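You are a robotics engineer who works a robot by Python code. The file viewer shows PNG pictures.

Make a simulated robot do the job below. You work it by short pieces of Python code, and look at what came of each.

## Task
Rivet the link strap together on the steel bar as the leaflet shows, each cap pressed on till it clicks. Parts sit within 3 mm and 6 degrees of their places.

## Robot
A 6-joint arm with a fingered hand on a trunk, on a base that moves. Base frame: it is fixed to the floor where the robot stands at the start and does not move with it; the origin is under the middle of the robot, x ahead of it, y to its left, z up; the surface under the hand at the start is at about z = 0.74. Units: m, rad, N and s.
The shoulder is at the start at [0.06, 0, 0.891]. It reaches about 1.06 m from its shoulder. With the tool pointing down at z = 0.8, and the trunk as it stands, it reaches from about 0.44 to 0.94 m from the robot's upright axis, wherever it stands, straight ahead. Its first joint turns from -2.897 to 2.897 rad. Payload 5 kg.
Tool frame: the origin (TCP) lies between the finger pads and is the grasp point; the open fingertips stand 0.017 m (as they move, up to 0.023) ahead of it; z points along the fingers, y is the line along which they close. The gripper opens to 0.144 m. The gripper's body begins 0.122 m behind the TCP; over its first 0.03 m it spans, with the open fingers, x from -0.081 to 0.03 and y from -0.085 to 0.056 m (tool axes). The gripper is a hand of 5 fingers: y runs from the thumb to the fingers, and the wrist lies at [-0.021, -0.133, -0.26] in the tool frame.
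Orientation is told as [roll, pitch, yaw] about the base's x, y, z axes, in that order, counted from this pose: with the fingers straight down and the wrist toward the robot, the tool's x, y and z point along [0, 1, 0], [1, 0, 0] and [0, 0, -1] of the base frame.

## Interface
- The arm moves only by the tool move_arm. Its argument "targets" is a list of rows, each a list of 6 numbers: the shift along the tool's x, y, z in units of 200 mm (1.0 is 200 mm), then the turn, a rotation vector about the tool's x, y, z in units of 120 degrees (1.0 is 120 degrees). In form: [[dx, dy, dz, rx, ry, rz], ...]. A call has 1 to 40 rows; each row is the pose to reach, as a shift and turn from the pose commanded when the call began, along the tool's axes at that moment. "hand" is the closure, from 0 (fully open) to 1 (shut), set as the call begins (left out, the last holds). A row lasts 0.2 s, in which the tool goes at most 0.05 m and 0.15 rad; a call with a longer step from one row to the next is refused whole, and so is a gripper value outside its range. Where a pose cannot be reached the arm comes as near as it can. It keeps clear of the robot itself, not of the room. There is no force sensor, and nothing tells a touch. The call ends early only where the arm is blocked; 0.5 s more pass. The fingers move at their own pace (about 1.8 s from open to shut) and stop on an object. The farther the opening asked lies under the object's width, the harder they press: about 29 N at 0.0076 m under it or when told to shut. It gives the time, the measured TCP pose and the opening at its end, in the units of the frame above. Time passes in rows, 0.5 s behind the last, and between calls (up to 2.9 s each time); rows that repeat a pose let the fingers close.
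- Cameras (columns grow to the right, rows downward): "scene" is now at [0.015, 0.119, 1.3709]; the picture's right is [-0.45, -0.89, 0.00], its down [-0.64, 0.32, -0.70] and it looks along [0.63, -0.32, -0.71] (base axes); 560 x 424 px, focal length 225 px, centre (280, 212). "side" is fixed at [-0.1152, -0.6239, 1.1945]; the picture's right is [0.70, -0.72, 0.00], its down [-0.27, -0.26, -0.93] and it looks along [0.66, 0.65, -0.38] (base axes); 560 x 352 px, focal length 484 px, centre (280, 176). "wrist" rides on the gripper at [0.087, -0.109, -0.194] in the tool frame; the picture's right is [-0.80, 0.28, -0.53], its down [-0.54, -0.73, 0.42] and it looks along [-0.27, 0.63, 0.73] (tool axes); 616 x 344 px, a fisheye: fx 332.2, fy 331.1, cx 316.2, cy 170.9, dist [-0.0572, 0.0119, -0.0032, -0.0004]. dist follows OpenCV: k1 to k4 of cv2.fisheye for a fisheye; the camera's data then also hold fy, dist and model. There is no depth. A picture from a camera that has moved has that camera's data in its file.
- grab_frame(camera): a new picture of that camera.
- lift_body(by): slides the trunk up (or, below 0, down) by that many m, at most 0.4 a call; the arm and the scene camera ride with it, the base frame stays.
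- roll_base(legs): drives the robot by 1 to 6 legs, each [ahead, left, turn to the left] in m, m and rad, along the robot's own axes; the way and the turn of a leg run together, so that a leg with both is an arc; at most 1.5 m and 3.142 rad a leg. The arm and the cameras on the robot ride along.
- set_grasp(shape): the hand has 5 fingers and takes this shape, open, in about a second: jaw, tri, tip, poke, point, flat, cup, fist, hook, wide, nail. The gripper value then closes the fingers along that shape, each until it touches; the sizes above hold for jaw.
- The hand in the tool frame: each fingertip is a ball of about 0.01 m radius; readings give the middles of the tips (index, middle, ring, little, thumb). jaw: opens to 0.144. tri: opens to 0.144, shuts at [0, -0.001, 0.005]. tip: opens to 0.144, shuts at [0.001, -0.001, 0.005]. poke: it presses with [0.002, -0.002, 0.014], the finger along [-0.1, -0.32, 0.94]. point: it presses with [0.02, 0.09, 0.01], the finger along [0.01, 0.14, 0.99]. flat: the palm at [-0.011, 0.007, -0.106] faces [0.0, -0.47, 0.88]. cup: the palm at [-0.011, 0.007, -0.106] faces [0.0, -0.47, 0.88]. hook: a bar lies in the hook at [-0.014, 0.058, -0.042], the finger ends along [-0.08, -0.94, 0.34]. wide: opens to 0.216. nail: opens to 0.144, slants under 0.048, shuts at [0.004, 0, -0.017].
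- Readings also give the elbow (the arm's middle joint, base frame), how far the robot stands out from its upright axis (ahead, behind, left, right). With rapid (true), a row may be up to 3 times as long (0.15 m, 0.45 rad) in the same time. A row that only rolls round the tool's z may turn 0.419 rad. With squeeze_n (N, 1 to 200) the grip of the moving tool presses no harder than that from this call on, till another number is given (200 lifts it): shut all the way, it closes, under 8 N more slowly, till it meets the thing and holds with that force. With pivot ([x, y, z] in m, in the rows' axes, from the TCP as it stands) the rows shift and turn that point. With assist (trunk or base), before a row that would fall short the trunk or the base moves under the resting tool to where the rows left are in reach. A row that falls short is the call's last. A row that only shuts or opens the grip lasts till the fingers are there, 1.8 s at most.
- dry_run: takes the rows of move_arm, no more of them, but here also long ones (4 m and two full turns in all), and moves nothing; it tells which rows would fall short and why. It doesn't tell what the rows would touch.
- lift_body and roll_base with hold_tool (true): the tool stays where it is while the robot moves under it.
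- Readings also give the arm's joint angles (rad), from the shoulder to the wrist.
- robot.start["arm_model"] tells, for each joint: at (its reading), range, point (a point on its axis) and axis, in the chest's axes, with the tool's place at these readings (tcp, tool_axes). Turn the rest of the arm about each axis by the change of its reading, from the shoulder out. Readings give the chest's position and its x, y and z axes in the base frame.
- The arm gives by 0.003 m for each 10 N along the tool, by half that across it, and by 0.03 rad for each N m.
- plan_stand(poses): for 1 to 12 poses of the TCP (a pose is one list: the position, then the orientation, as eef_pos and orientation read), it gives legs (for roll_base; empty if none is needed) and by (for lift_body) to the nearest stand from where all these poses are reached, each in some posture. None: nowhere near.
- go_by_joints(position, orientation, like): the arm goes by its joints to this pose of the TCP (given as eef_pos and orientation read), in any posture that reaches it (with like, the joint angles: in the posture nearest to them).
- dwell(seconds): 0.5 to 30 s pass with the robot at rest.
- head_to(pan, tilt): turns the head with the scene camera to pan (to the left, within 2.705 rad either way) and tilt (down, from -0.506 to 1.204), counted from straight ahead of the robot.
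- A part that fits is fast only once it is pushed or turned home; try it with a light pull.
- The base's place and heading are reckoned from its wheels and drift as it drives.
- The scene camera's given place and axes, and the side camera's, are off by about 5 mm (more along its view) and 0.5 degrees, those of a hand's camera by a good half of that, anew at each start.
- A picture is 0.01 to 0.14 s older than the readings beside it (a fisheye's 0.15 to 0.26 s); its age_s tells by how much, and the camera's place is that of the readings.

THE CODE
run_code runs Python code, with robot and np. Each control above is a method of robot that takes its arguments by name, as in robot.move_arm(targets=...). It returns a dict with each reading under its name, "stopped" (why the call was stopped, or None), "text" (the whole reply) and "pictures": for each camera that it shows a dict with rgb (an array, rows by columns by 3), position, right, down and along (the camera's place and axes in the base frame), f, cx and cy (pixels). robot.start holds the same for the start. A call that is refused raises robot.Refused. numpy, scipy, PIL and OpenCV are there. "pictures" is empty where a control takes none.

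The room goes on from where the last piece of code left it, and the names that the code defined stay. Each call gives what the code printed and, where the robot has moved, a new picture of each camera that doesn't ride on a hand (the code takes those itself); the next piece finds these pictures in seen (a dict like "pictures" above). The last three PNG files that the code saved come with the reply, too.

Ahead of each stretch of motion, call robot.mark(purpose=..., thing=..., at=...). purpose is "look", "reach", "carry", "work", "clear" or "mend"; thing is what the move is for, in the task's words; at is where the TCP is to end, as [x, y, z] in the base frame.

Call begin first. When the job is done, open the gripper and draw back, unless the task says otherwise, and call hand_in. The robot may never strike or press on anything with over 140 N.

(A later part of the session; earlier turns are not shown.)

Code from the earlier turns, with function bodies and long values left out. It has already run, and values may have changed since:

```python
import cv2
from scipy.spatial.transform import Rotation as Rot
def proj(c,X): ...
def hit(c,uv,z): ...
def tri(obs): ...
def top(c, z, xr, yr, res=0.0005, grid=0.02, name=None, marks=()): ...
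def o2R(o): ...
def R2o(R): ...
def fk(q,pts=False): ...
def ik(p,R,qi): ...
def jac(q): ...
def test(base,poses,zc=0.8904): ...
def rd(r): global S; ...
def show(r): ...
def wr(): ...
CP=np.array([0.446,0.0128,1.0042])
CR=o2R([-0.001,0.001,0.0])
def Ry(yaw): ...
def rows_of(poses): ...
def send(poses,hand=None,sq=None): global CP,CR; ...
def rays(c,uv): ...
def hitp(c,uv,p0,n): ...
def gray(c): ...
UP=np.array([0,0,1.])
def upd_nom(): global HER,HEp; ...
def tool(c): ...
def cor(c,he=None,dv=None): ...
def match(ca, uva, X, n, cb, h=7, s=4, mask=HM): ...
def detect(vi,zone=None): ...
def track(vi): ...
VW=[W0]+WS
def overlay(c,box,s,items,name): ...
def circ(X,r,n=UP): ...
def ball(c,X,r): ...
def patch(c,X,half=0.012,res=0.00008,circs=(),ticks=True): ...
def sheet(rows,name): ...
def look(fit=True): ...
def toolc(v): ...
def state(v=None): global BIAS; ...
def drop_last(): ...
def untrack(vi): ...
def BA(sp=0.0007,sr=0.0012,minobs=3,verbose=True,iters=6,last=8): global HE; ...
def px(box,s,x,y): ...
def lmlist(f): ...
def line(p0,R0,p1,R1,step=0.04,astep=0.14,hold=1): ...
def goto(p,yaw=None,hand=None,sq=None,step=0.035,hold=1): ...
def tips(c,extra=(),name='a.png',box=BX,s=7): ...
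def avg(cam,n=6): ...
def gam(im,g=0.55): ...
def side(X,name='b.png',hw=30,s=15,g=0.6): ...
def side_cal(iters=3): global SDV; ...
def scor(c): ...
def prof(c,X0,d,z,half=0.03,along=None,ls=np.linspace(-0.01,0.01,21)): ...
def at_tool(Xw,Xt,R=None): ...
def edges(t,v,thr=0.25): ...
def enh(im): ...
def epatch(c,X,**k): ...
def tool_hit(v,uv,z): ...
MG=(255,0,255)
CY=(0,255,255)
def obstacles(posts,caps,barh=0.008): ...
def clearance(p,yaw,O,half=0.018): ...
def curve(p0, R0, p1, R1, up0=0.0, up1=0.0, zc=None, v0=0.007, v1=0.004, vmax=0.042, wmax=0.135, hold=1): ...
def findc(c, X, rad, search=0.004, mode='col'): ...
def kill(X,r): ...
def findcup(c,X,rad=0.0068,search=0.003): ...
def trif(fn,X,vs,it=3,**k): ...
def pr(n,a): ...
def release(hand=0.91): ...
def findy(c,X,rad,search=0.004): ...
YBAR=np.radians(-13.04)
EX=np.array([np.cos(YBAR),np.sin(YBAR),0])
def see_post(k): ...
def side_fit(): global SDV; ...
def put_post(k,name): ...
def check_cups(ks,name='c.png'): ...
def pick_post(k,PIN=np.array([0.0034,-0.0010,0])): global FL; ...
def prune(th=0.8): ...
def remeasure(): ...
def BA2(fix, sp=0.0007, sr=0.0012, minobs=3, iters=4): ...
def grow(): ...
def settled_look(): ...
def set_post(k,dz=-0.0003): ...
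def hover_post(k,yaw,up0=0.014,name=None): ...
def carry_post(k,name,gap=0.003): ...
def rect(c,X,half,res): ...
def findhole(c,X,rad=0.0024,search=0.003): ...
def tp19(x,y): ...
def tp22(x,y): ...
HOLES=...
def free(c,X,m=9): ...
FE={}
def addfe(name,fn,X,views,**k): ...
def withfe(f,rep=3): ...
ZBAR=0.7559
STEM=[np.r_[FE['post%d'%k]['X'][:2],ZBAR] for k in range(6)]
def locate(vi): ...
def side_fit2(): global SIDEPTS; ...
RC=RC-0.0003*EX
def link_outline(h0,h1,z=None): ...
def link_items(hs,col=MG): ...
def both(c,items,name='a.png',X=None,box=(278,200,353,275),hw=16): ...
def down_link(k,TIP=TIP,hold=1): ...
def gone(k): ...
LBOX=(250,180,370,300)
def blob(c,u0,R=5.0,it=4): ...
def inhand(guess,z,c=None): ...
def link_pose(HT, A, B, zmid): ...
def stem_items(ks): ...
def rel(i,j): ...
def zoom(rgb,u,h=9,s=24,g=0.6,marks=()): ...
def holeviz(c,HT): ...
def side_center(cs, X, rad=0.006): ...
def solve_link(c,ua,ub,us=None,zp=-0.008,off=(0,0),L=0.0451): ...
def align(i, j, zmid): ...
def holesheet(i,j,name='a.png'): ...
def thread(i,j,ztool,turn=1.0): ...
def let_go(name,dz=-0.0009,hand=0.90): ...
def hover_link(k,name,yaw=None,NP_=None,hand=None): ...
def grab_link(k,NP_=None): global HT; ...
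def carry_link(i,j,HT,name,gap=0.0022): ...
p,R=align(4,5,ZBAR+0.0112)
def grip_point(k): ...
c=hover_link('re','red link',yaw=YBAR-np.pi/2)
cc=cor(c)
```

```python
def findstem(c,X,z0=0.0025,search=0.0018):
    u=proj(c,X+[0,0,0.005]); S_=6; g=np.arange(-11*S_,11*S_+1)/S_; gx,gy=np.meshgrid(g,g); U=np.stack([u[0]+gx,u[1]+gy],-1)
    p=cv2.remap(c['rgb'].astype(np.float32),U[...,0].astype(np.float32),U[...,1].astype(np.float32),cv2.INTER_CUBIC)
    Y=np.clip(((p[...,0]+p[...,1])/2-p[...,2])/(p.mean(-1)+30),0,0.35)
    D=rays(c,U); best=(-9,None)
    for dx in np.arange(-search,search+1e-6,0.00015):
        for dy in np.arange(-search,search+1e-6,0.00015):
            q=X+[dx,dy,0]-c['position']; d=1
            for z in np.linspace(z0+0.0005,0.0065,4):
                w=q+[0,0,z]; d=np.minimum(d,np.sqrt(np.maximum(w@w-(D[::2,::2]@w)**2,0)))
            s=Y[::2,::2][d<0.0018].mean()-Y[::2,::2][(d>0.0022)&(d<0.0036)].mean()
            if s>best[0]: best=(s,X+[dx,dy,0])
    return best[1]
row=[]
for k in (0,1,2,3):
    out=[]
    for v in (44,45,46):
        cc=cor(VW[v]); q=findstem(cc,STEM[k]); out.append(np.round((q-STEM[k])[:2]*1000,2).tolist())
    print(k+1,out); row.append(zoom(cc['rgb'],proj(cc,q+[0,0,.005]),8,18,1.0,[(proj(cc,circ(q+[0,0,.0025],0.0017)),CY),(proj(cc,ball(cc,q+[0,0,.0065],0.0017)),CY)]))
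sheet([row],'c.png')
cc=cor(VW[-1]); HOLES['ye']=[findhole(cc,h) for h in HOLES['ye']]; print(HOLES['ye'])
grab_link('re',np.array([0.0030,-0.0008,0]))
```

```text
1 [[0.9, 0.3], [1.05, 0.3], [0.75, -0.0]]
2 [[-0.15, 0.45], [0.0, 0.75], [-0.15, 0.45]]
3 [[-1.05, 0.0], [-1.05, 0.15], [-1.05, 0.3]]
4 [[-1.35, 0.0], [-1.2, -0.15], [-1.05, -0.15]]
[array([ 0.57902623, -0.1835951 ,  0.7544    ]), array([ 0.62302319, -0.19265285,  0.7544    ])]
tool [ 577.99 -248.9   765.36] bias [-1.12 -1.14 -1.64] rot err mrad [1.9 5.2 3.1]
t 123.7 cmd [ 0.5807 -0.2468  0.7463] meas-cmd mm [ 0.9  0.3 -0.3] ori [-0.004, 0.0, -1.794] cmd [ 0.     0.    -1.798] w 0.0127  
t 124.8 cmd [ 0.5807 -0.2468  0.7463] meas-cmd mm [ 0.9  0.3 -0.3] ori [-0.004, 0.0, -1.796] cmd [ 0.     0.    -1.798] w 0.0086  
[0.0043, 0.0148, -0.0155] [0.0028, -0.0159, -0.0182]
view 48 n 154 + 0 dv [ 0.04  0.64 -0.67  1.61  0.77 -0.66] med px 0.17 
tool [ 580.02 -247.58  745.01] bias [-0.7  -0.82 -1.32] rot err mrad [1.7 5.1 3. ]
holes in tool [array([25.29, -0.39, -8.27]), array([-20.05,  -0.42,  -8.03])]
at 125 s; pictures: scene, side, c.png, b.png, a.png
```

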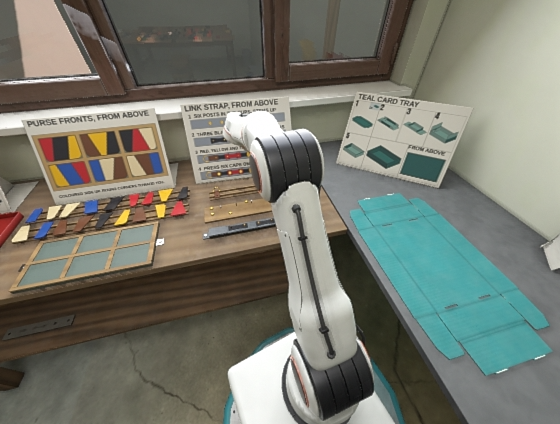

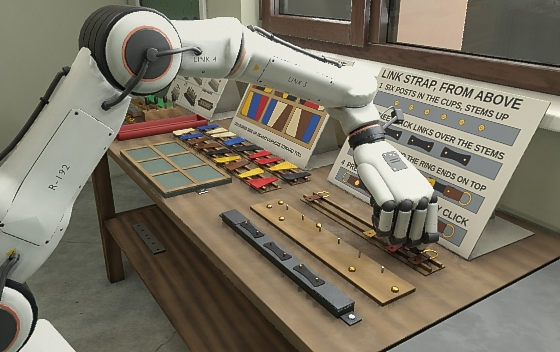

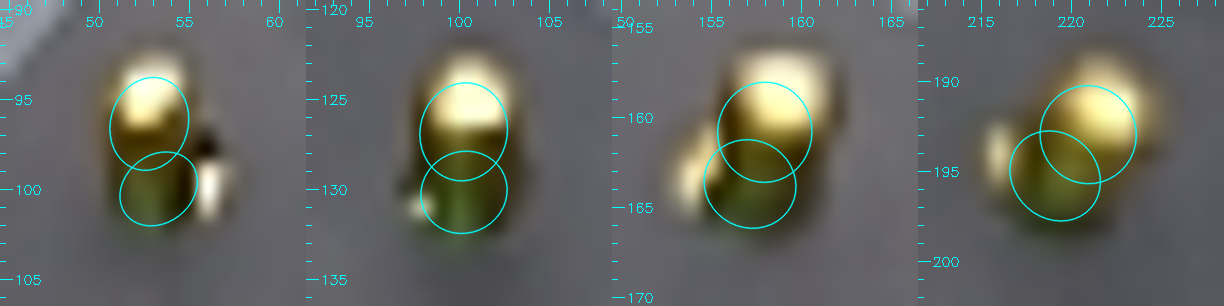

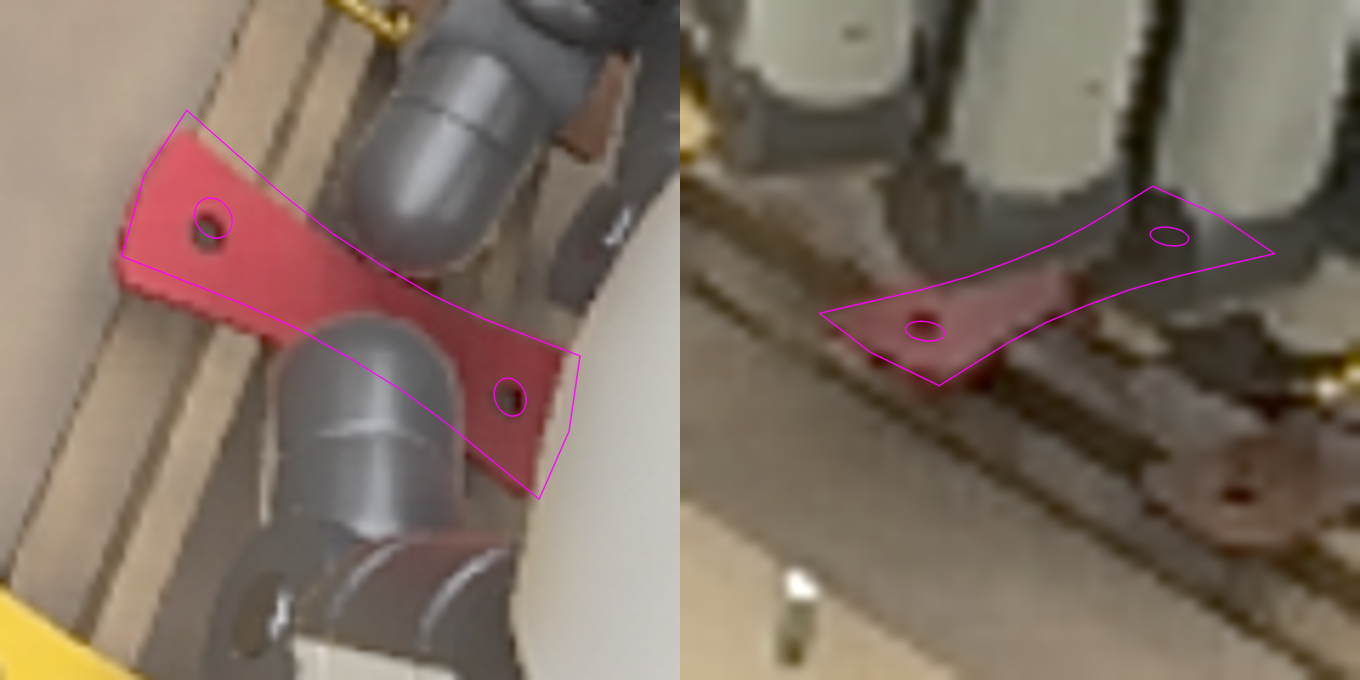

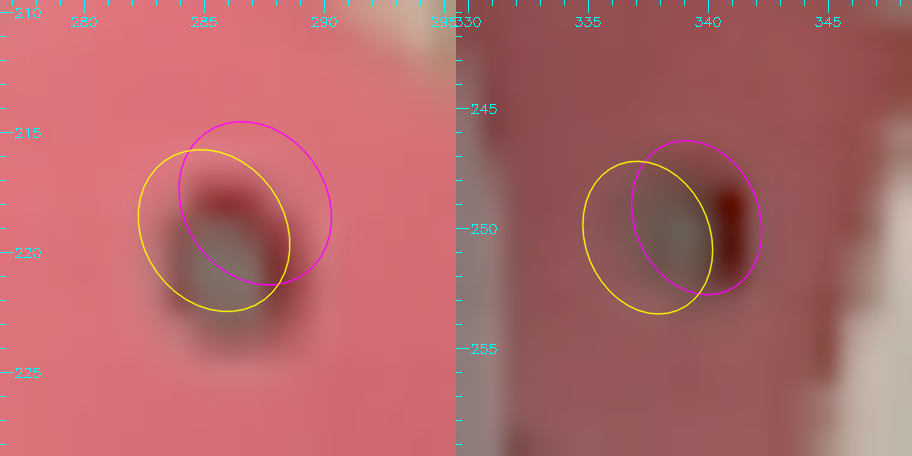

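```python
def findstem(c,X,z0=0.0025,search=0.0018,zt=0.0068):
    u=proj(c,X+[0,0,0.005]); S_=3; g=np.arange(-11*S_,11*S_+1)/S_; gx,gy=np.meshgrid(g,g); U=np.stack([u[0]+gx,u[1]+gy],-1)
    p=cv2.remap(c['rgb'].astype(np.float32),U[...,0].astype(np.float32),U[...,1].astype(np.float32),cv2.INTER_CUBIC)
    rr=np.hypot(gx,gy); col=np.median(p[(rr>7)&(rr<9.5)],0); Y=np.clip(np.linalg.norm(p-col,axis=-1),0,70)
    D=rays(c,U); best=(-9,None)
    for dx in np.arange(-search,search+1e-6,0.00012):
        for dy in np.arange(-search,search+1e-6,0.00012):
            q=X+[dx,dy,0]-c['position']; d=1
            for z in np.linspace(z0+0.0003,zt,4):
                w=q+[0,0,z]; d=np.minimum(d,np.sqrt(np.maximum(w@w-(D@w)**2,0)))
            s=Y[d<0.0019].mean()-Y[(d>0.0022)&(d<0.0036)].mean()
            if s>best[0]: best=(s,X+[dx,dy,0])
    return best[1]
row=[]; NEW={}
for k in (0,1,2,3):
    out=[]
    for v in (44,45,46):
        cc=cor(VW[v]); q=findstem(cc,STEM[k]); out.append(q)
    print(k+1,np.round((np.array(out)-STEM[k])[:,:2]*1000,2).tolist()); NEW[k]=np.mean(out,0)
    row.append(zoom(cc['rgb'],proj(cc,q+[0,0,.005]),8,18,1.0,[(proj(cc,circ(q+[0,0,.0025],0.0017)),CY),(proj(cc,ball(cc,q+[0,0,.0068],0.0017)),CY)]))
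sheet([row],'c.png')
STEM0=[s.copy() for s in STEM]
for k in NEW: STEM[k]=STEM0[k]+np.clip(0.8*(NEW[k]-STEM0[k]),-0.0008,0.0008)
HT=solve_link(VW[-1],(285.5,221.1),(338.5,250.1),zp=-0.0078)
carry_link(1,2,HT,'red link',gap=0.003)
```

```text
1 [[0.84, 0.24], [0.84, 0.12], [0.96, 0.24]]
2 [[0.0, 0.48], [0.0, 0.48], [0.24, 0.6]]
3 [[-0.84, 0.24], [-0.72, 0.12], [-0.48, 0.12]]
4 [[-1.08, -0.48], [-0.84, -0.12], [-0.84, -0.36]]
link in tool [ 24.93  -2.12  -7.75 -20.14  -0.42  -7.88] res [ 0.   0.  -0.  -0.   0.  -0.   0.1]
yaw -15.854652236623807
t 128.5 cmd [ 0.4201 -0.0655  0.7607] meas-cmd mm [ 0.5 -0.3 -0.2] ori [0.004, -0.001, -0.276] cmd [ 0.     0.    -0.277] w 0.008  
view 49 n 262 + 4 dv [ 0.57  2.35 -1.36 -4.52  3.92 -0.57] med px 0.08 0.1
tool [419.89 -66.37 761.27] bias [-0.25 -0.87  0.53] rot err mrad [-0.5  2.6 -3. ]
hole-stem 2 [ 0.08 -1.64 13.09]
hole-stem 3 [ 0.07 -1.09 13.27]
at 129 s; pictures: scene, side, c.png, b.png, a.png
```

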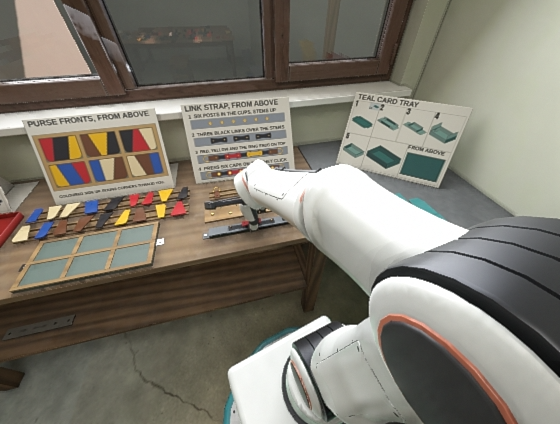

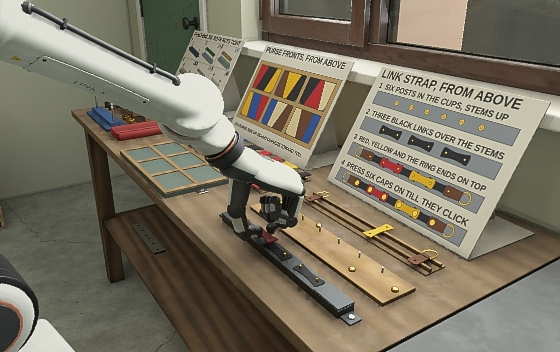

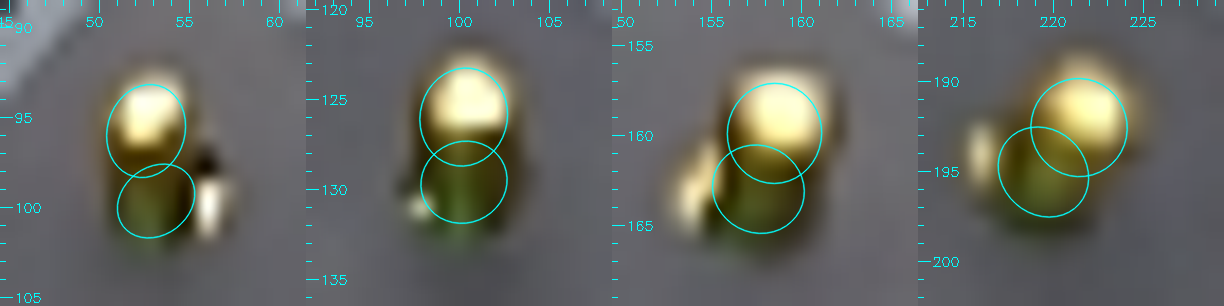

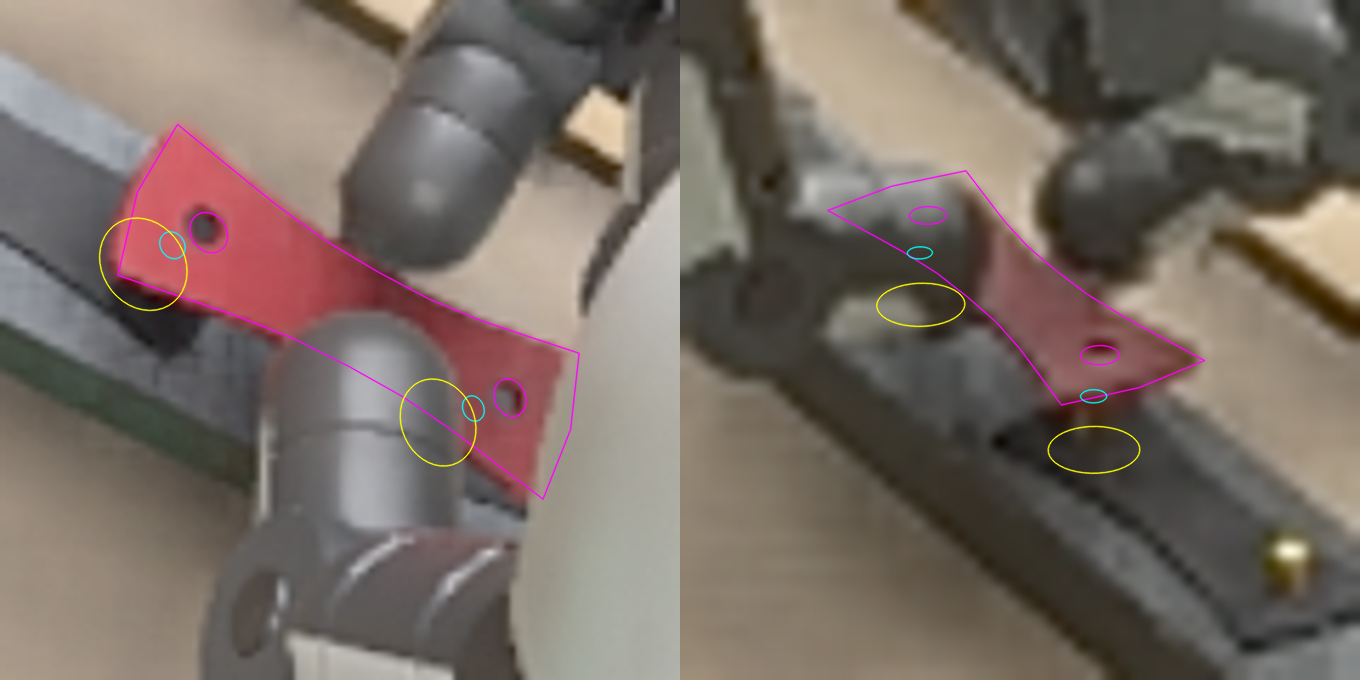

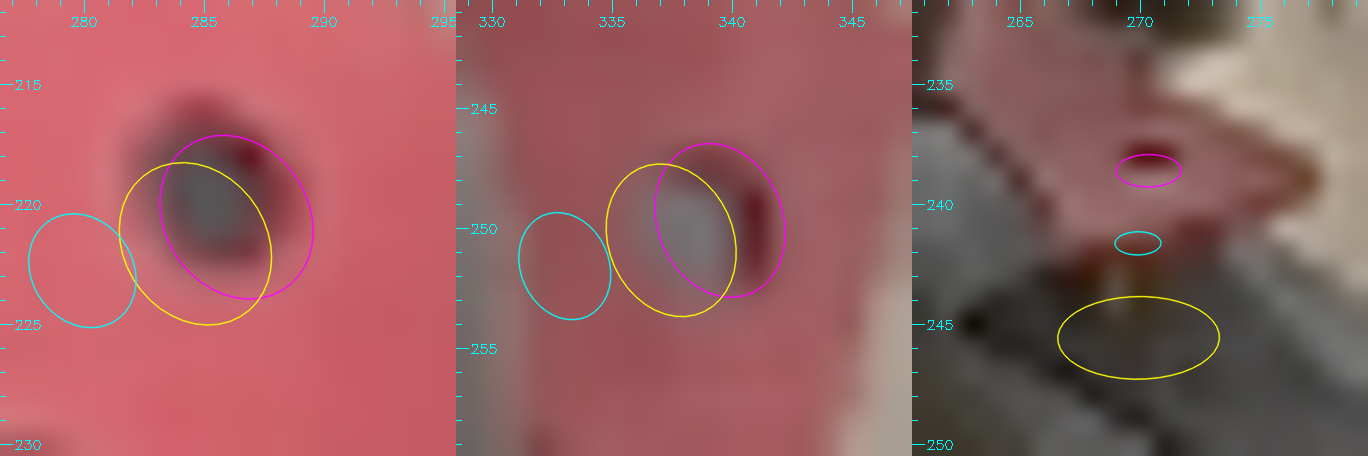

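```python
HT=solve_link(VW[-1],(284.8,219.7),(338.1,250.6),(270.4,238.4),zp=-0.0078); rel(1,2)
def trim(i,j,zmid=0.0102):
    p,R=align(i,j,ZBAR+zmid)
    send([(CP+(p-CP)*[.7,.7,.3],CR@Rot.from_rotvec(0.7*Rot.from_matrix(CR.T@R).as_rotvec()).as_matrix()),(p,R),(p,R),(p,R)])
    c=settled_look(); state(); rel(i,j); holesheet(i,j)
trim(1,2)
```

```text
link in tool [ 25.47  -1.07  -7.06 -19.77  -0.9   -8.06] res [ 0.3  0.1 -0.1 -0.6  0.5  0.4  0.5 -1.1  0.3]
hole-stem 2 [ 1.24 -1.41 12.4 ]
hole-stem 3 [-0.29 -0.6  13.46]
turn deg 2.12 shift [-0.36  1.01 -2.73]
t 129.4 cmd [ 0.4198 -0.0645  0.758 ] meas-cmd mm [0.  1.2 0.3] ori [0.001, 0.0, -0.242] cmd [ 0.    0.   -0.24] w 0.008  
view 50 n 279 + 4 dv [ 0.15 -0.72  0.21 -2.15  0.19 -0.33] med px 0.06 0.03
tool [419.8  -64.16 758.48] bias [0.02 0.33 0.47] rot err mrad [ 0.8  0.2 -2.7]
hole-stem 2 [0.2  0.99 9.66]
hole-stem 3 [ 0.31  1.37 10.63]
at 129 s; pictures: scene, side, a.png
```

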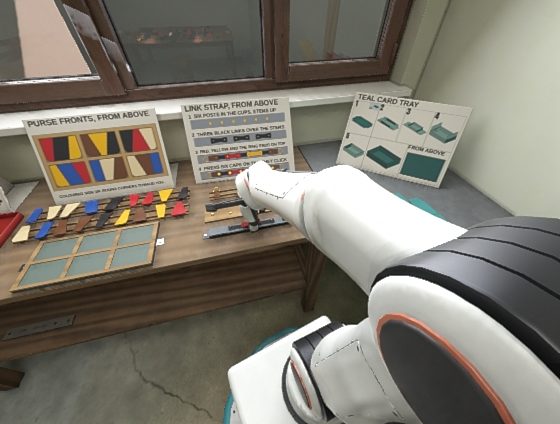

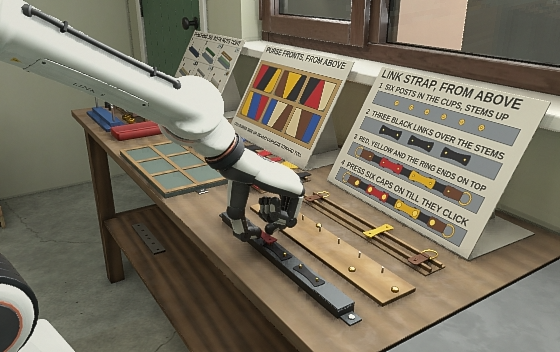

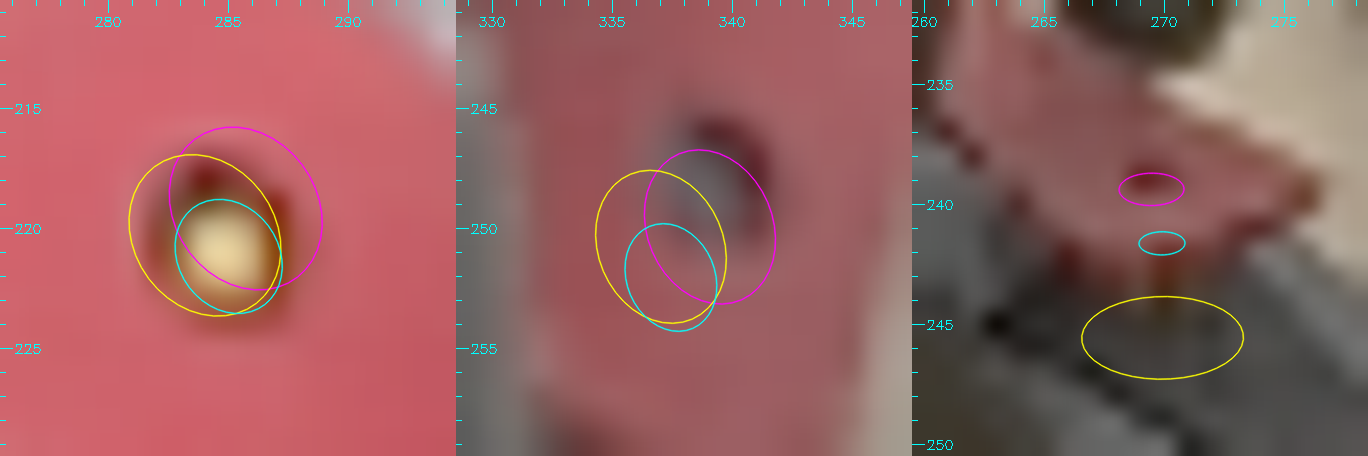

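```python
HT=solve_link(VW[-1],(284.2,220.5),(338.1,248.7),(269.3,239.2),zp=-0.0078); rel(1,2)
def thread(i,j,ztool,turn=1.0):
    tp,tR=toolc(VW[-1]); A,B=[tp+tR@h for h in HT]
    p,R=align(i,j,((A+B)/2)[2]); R=CR@Rot.from_rotvec(turn*Rot.from_matrix(CR.T@R).as_rotvec()).as_matrix()
    dz=ztool-tp[2]
    send([(p+[0,0,dz*s],R) for s in (0.0,0.2,0.5,0.8,1.0,1.0)])
    c=settled_look(); tp,tR=state(); rel(i,j)
    both(c,stem_items((i,j))[:2],box=LBOX,hw=25)
thread(1,2,0.7524)
```

```text
link in tool [ 25.91  -2.19  -7.63 -19.13  -0.08  -8.36] res [-0.  -0.  -0.4  0.5 -0.  -0.3  0.4  1.1 -0.7]
hole-stem 2 [-0.78  1.68 10.24]
hole-stem 3 [ 1.26  1.79 10.93]
turn deg -2.49 shift [-0.39 -1.75  0.  ]
t 130.8 cmd [ 0.4194 -0.0662  0.7519] meas-cmd mm [-0.4  1.8  1.1] ori [0.002, 0.002, -0.282] cmd [ 0.     0.    -0.283] w 0.008  
view 51 n 254 + 4 dv [ 0.86 -0.13  0.49  1.44  0.42 -1.12] med px 0.07 0.08
tool [419.14 -65.65 752.95] bias [-0.24  0.58  1.02] rot err mrad [2.3 0.7 2.6]
hole-stem 2 [-0.46  0.    4.74]
hole-stem 3 [-0.1   0.48  5.37]
at 131 s; pictures: scene, side, a.png
```

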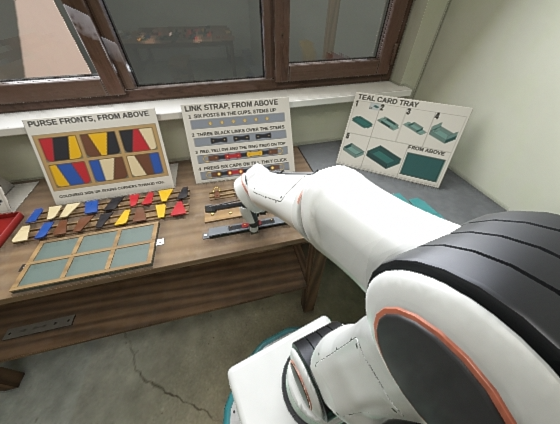

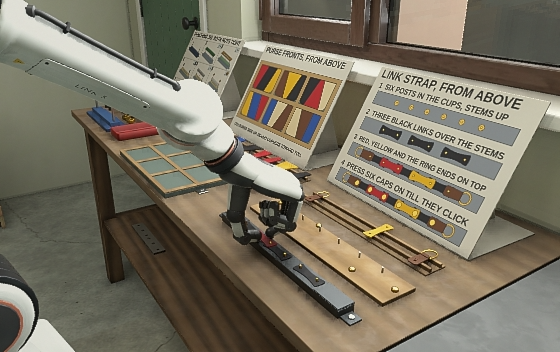

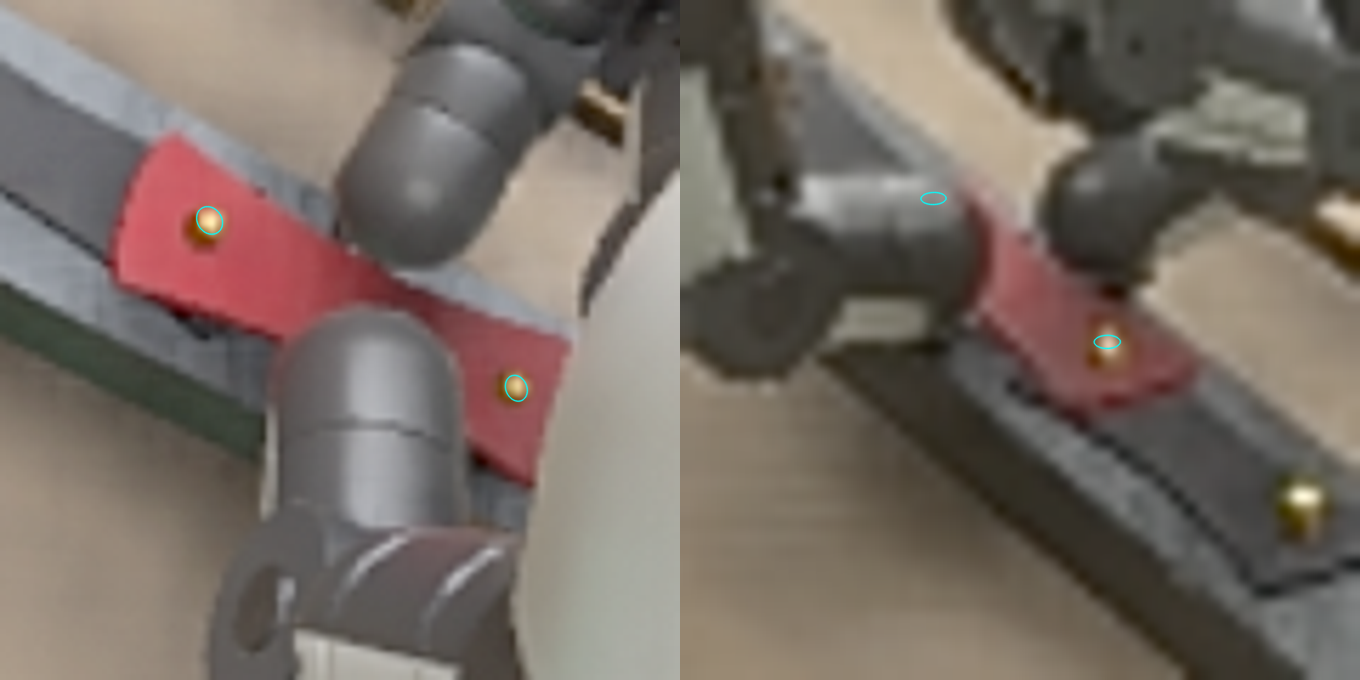

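```python
let_go('red link',dz=-0.0008,hand=0.91)
c=hover_link('ye','yellow link',yaw=np.radians(78.3)); cc=cor(c)
print('yellow near hole',np.round((findhole(cc,HOLES['ye'][0])-HOLES['ye'][0])*1000,2))
for k in (3,4,5):
    u=proj(cc,STEM[k]); print(k+1,np.round(u), np.round((findstem(cc,STEM0[k])-STEM0[k])*1000,2) if 12<u[0] else '')
side((STEM[1]+STEM[2])/2,'b.png',35,13);
```

```text
t 132.1 cmd [ 0.4194 -0.0662  0.7511] meas-cmd mm [-0.4  1.8  2. ] ori [0.001, -0.001, -0.278] cmd [ 0.     0.    -0.283] w 0.0137  
t 135.9 cmd [ 0.6027 -0.1877  0.767 ] meas-cmd mm [-1.  -2.4 -0.7] ori [-0.001, -0.003, 1.366] cmd [0.    0.    1.367] w 0.0136  
view 52 n 67 + 6 dv [-0.55  1.16 -0.28 -0.35  0.56  2.23] med px 0.24 0.08
tool [ 601.19 -187.16  765.47] bias [-1.55  0.5  -1.53] rot err mrad [1.6 2.7 2. ]
yellow near hole [-0.1 -0.3  0. ]
4 [95. 77.] [-0.96  0.    0.  ]
5 [ 56. 114.] [ 0.48 -0.84  0.  ]
6 [ 17. 160.] [ 0.36 -1.2   0.  ]
at 136 s; pictures: scene, side, c.png, b.png
```

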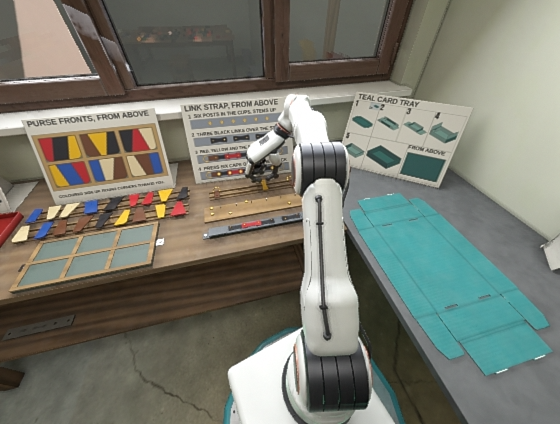

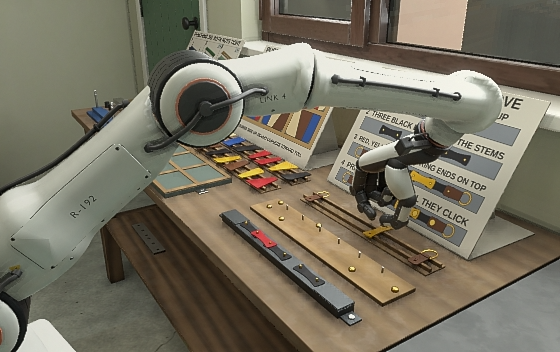

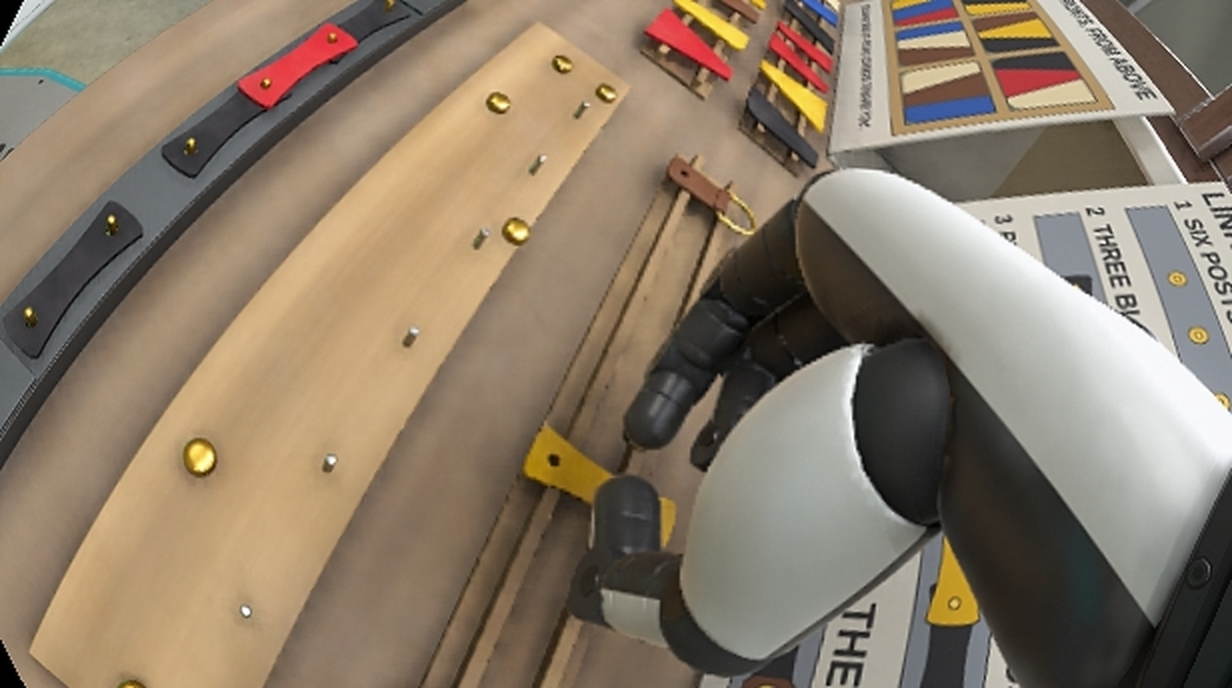

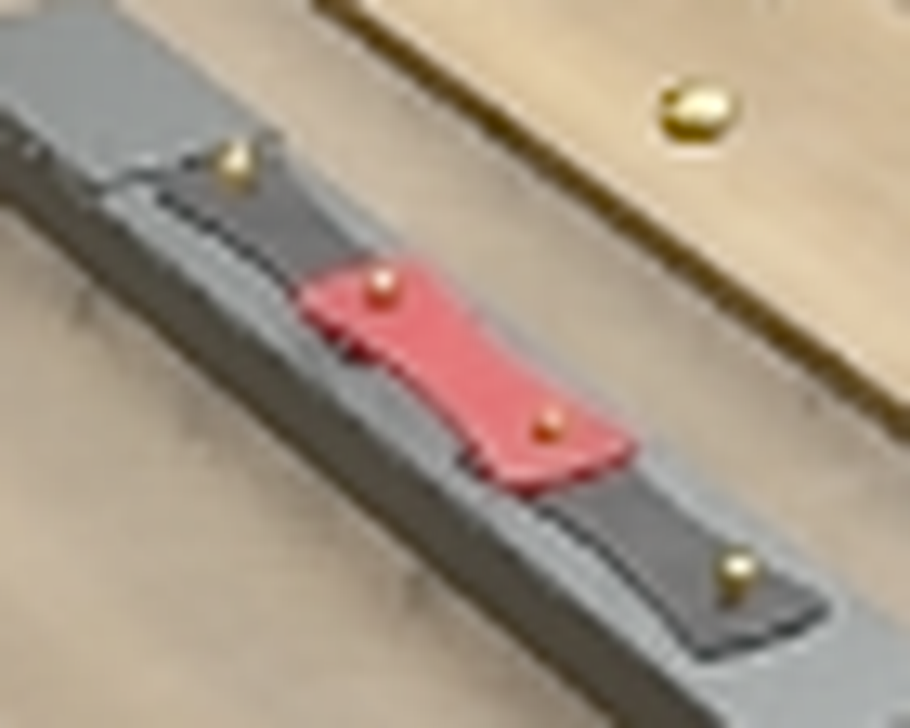

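```python
STEM[4]=STEM0[4]+[0.0004,-0.0006,0]; STEM[5]=STEM0[5]+[0.0002,-0.0008,0]
grab_link('ye',np.array([0.0035,-0.0008,0]))
```

```text
tool [ 601.19 -187.16  765.47] bias [-1.55  0.5  -1.53] rot err mrad [1.6 2.7 2. ]
t 137.0 cmd [ 0.6043 -0.1882  0.7462] meas-cmd mm [-1.1  0.6 -0.4] ori [0.001, -0.005, 1.366] cmd [0.    0.    1.367] w 0.0136  
t 138.1 cmd [ 0.6043 -0.1882  0.7462] meas-cmd mm [-1.1  0.5 -0.5] ori [-0.001, -0.003, 1.366] cmd [0.    0.    1.367] w 0.0079  
[0.0049, 0.0142, -0.0166] [0.0034, -0.0151, -0.0192]
view 53 n 59 + 6 dv [ 0.31 -0.18  1.6   0.65  0.08  0.25] med px 0.3 0.11
tool [ 602.34 -187.45  744.84] bias [-1.94  0.71 -1.4 ] rot err mrad [ 2.5  1.5 -0. ]
holes in tool [array([23.63, -0.94, -8.27]), array([-21.29,  -0.88,  -8.36])]
at 138 s; pictures: scene, side, b.png, a.png
```

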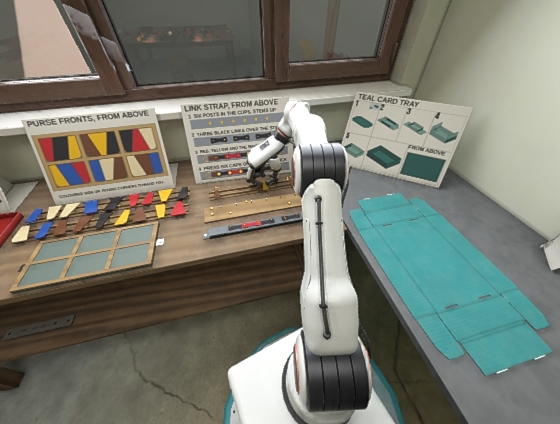

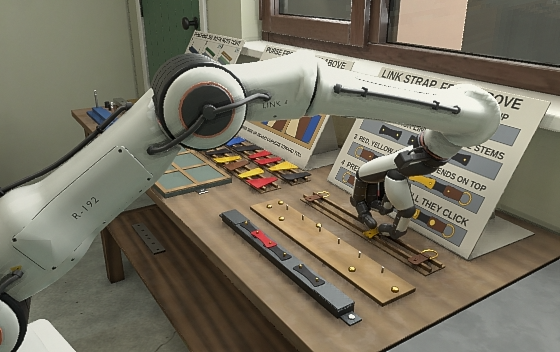

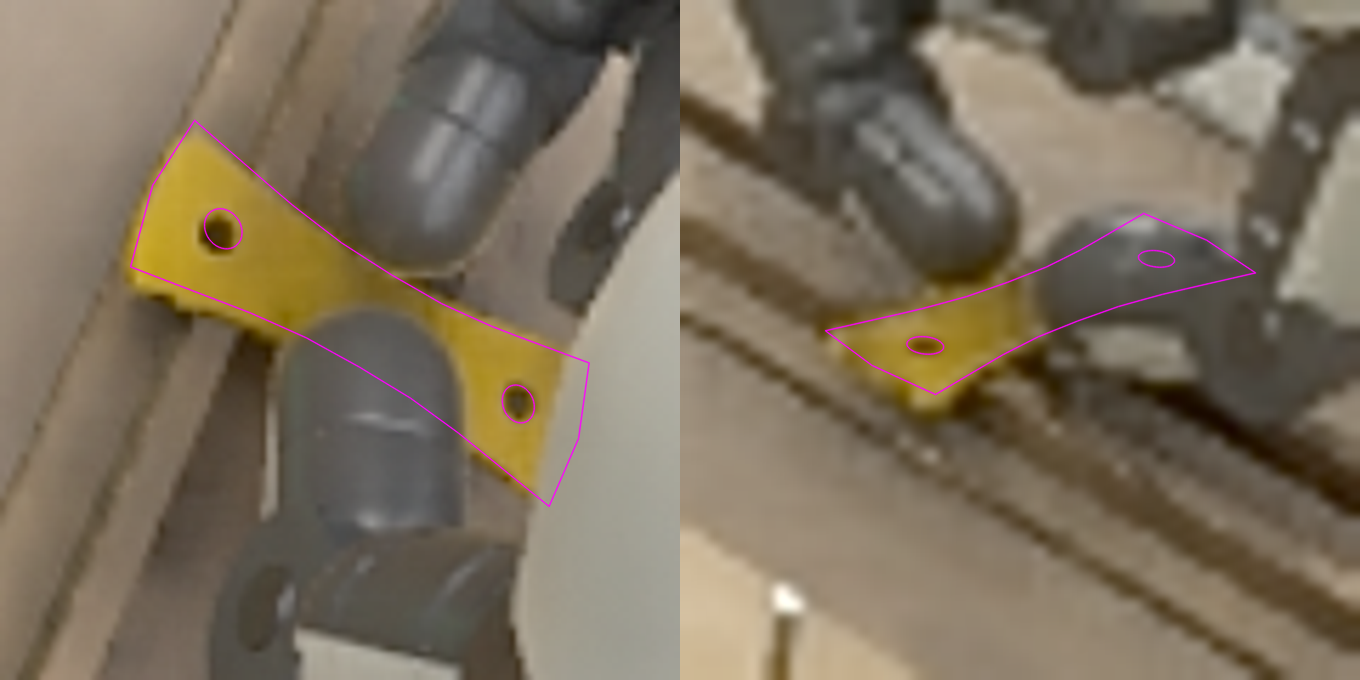

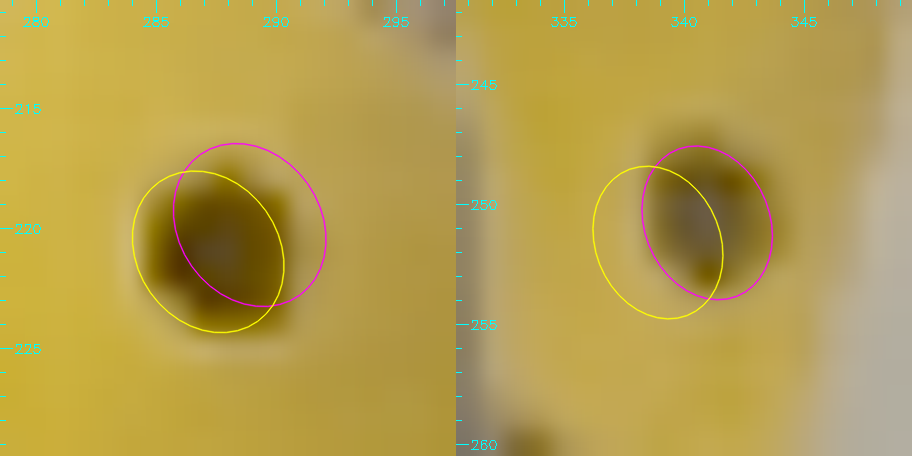

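```python
HT=solve_link(VW[-1],(287.1,221.4),(340.1,251.0),zp=-0.0079)
carry_link(3,4,HT,'yellow link',gap=0.0024)
```

```text
link in tool [ 23.76  -1.61  -7.65 -21.35  -0.66  -8.31] res [ 0.1  0.  -0.1 -0.   0.1 -0.1  0.3]
yaw -12.534912196254439
t 142.0 cmd [ 0.4007 -0.1522  0.76  ] meas-cmd mm [-1.3  0.7 -0.8] ori [-0.003, -0.002, -0.22] cmd [ 0.     0.    -0.219] w 0.0066  
view 54 n 189 + 4 dv [-0.29  0.15 -0.19  0.94 -0.7  -1.63] med px 0.08 0.09
tool [ 399.84 -150.96  758.7 ] bias [-0.9   1.27 -1.28] rot err mrad [-2.4 -0.5 -1.3]
hole-stem 4 [-0.55  0.88 10.39]
hole-stem 5 [-0.65  0.71 11.15]
at 142 s; pictures: scene, side, b.png, a.png
```

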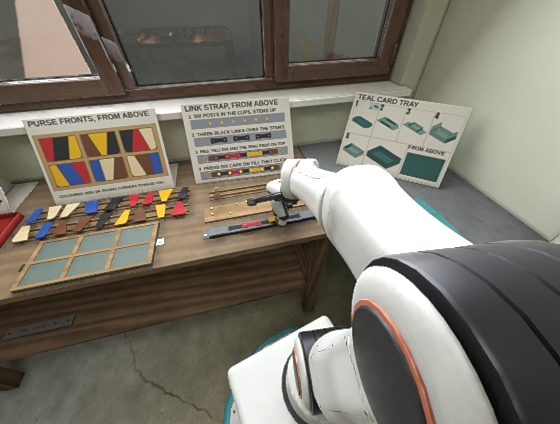

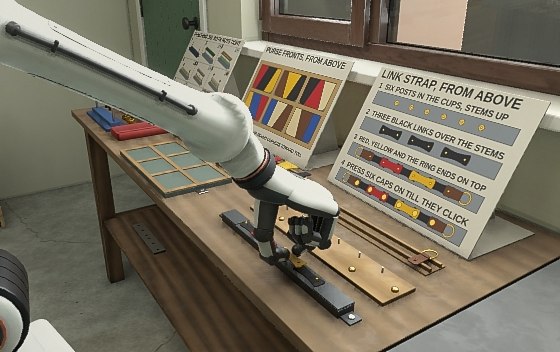

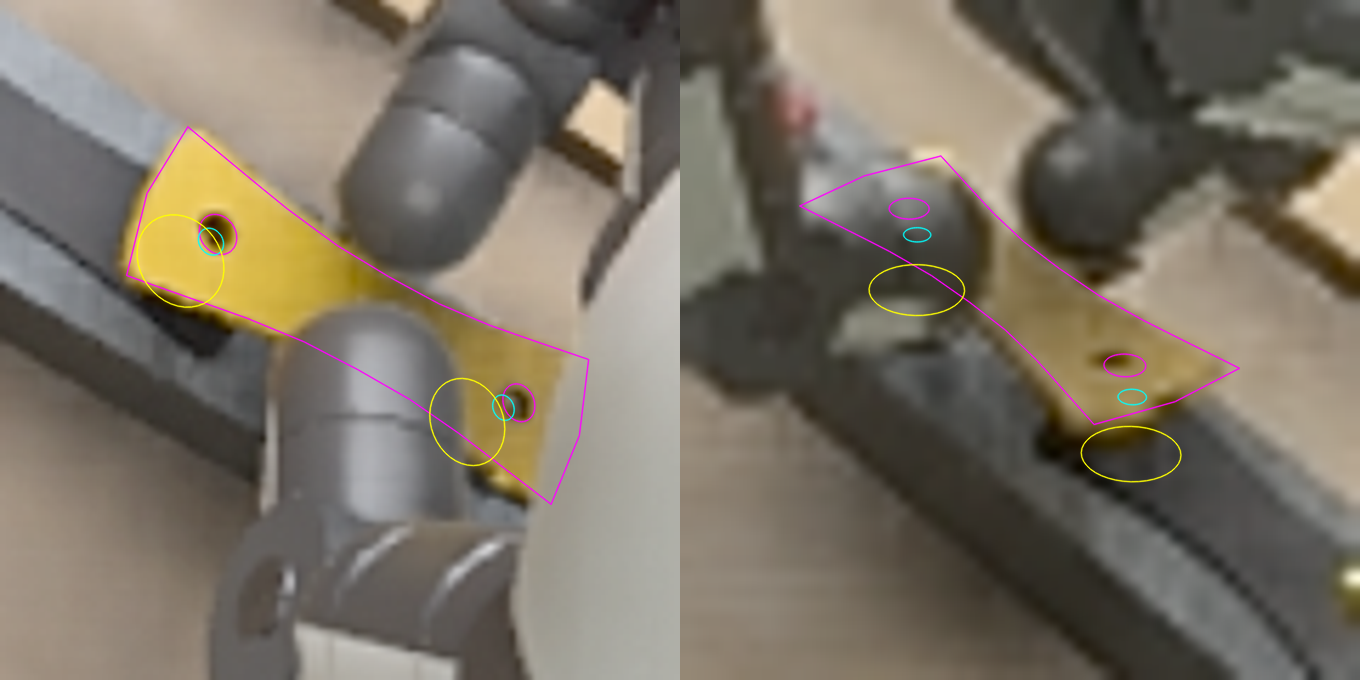

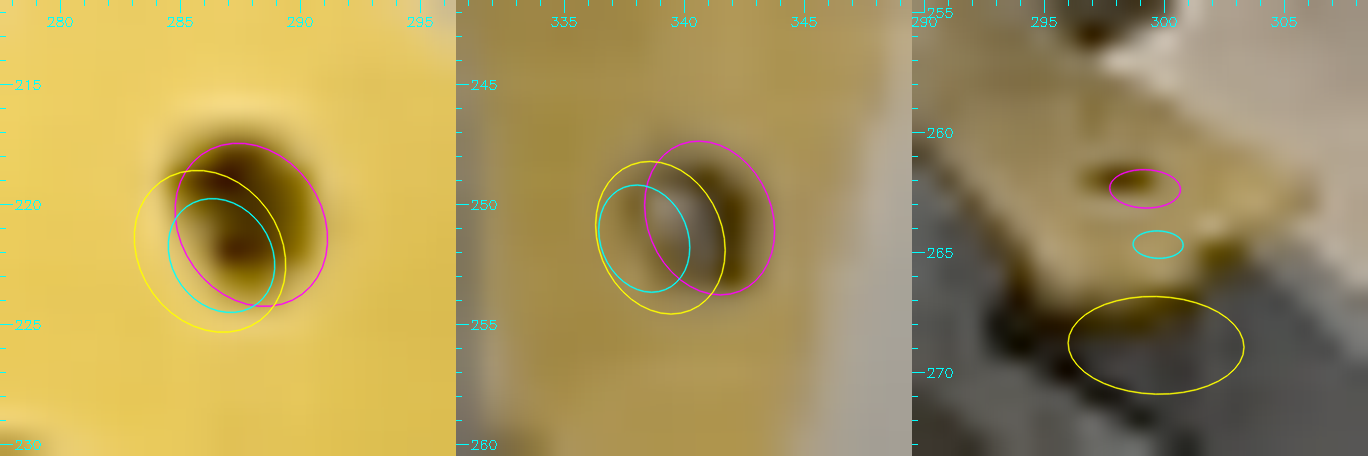

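```python
HT=solve_link(VW[-1],(286.7,221.0),(339.2,251.2),(298.3,262.2),zp=-0.0079); rel(3,4)
thread(3,4,0.7527)
```

```text
link in tool [ 24.37  -1.81  -8.16 -20.62  -1.4   -8.49] res [-0.2 -0.1 -0.1  0.4 -0.3 -0.6  0.2  0.8 -0. ]
hole-stem 4 [-0.61  1.51 10.9 ]
hole-stem 5 [-1.21  1.58 11.33]
turn deg 0.76 shift [ 0.94 -1.53  0.  ]
t 143.6 cmd [ 0.4017 -0.1538  0.754 ] meas-cmd mm [ 0.4 -0.7  0.2] ori [-0.003, -0.001, -0.209] cmd [ 0.     0.    -0.206] w 0.0066  
view 55 n 184 + 3 dv [-0.02  0.35  0.06  0.11 -0.91 -0.49] med px 0.08 0.07
tool [ 400.31 -152.69  753.64] bias [-1.37  1.08 -0.34] rot err mrad [-3.8  0.2 -4.9]
hole-stem 4 [-0.38 -0.17  5.8 ]
hole-stem 5 [-0.55 -0.19  6.31]
at 144 s; pictures: scene, side, a.png
```

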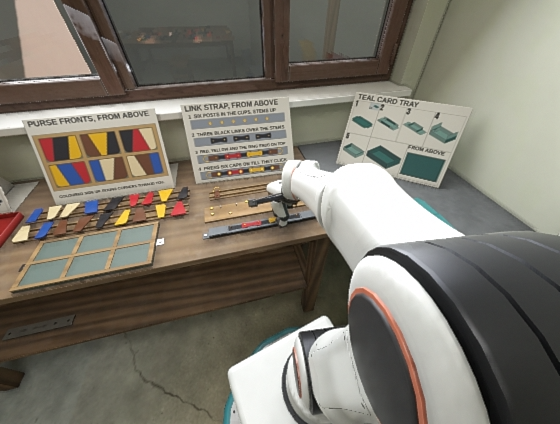

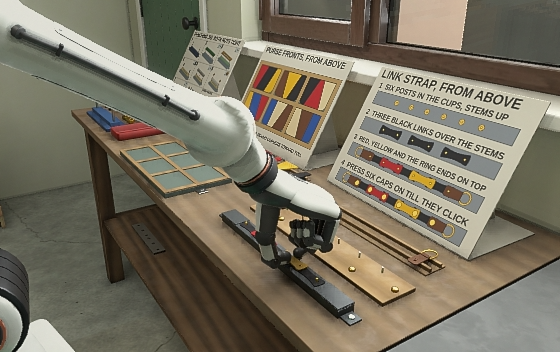

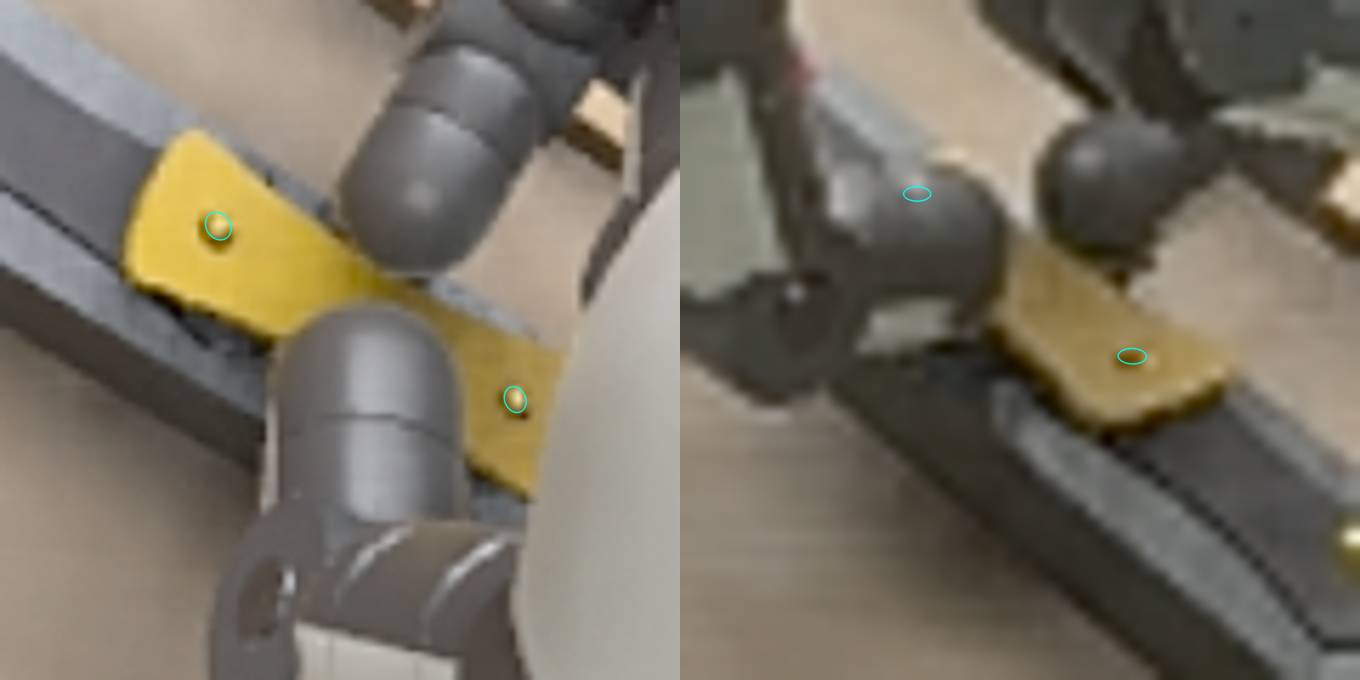

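```python
let_go('yellow link',dz=-0.0013,hand=0.91)
RYAW={'rr':np.radians(-12.2),'rl':np.radians(-12.5)}
def grip_point(k):
    h=HOLES[k][0]; d=np.array([np.cos(RYAW[k]),np.sin(RYAW[k]),0]); return h+d*0.016
def ring_items(h,d,col=MG):
    n=np.cross(UP,d); n/=np.linalg.norm(n)
    pts=[(-0.0105,0.0065),(-0.007,0.0098),(0.0305,0.0098),(0.0305,-0.0098),(-0.007,-0.0098),(-0.0105,-0.0065),(-0.0105,0.0065)]
    t=np.linspace(-np.pi/2,np.pi/2,15); ring=[(0.028,-0.012)]+[(0.038+0.012*np.cos(a),0.012*np.sin(a)) for a in t]+[(0.028,0.012)]
    return [(circ(h,0.0025),col),(np.array([h+d*a+n*b for a,b in pts]),col),(np.array([h+d*a+n*b for a,b in ring]),col)]
def dirv(a): return np.array([np.cos(a),np.sin(a),0])
a=overlay(cor(VW[22]),(250,70,305,145),9,ring_items(HOLES['rr'][0],dirv(RYAW['rr'])),None)
b=overlay(cor(VW[16]),(168,15,243,90),9,ring_items(HOLES['rl'][0],dirv(RYAW['rl'])),None)
sheet([[a,b]],'a.png')
c=hover_link('rr','ring end',yaw=RYAW['rr']+np.pi/2,hand=0.87); cc=cor(c)
print('hole',np.round((findhole(cc,HOLES['rr'][0])-HOLES['rr'][0])*1000,2))
side((STEM[3]+STEM[4])/2,'b.png',35,13);
```

```text
t 144.5 cmd [ 0.4017 -0.1538  0.7527] meas-cmd mm [ 0.7 -0.6  1.2] ori [-0.003, -0.001, -0.209] cmd [ 0.     0.    -0.206] w 0.0104  
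t 148.3 cmd [ 0.5721 -0.2951  0.767 ] meas-cmd mm [-0.1 -0.1  0.5] ori [-0.001, 0.001, 1.357] cmd [0.    0.    1.358] w 0.0194  
view 56 n 53 + 5 dv [0.08 0.83 0.07 0.67 1.56 0.35] med px 0.19 0.19
tool [ 569.95 -294.61  766.89] bias [-2.18  0.53 -0.11] rot err mrad [-0.6  1.9 -0.3]
hole [ 0.3 -0.4  0. ]
at 148 s; pictures: scene, side, a.png, c.png, b.png
```

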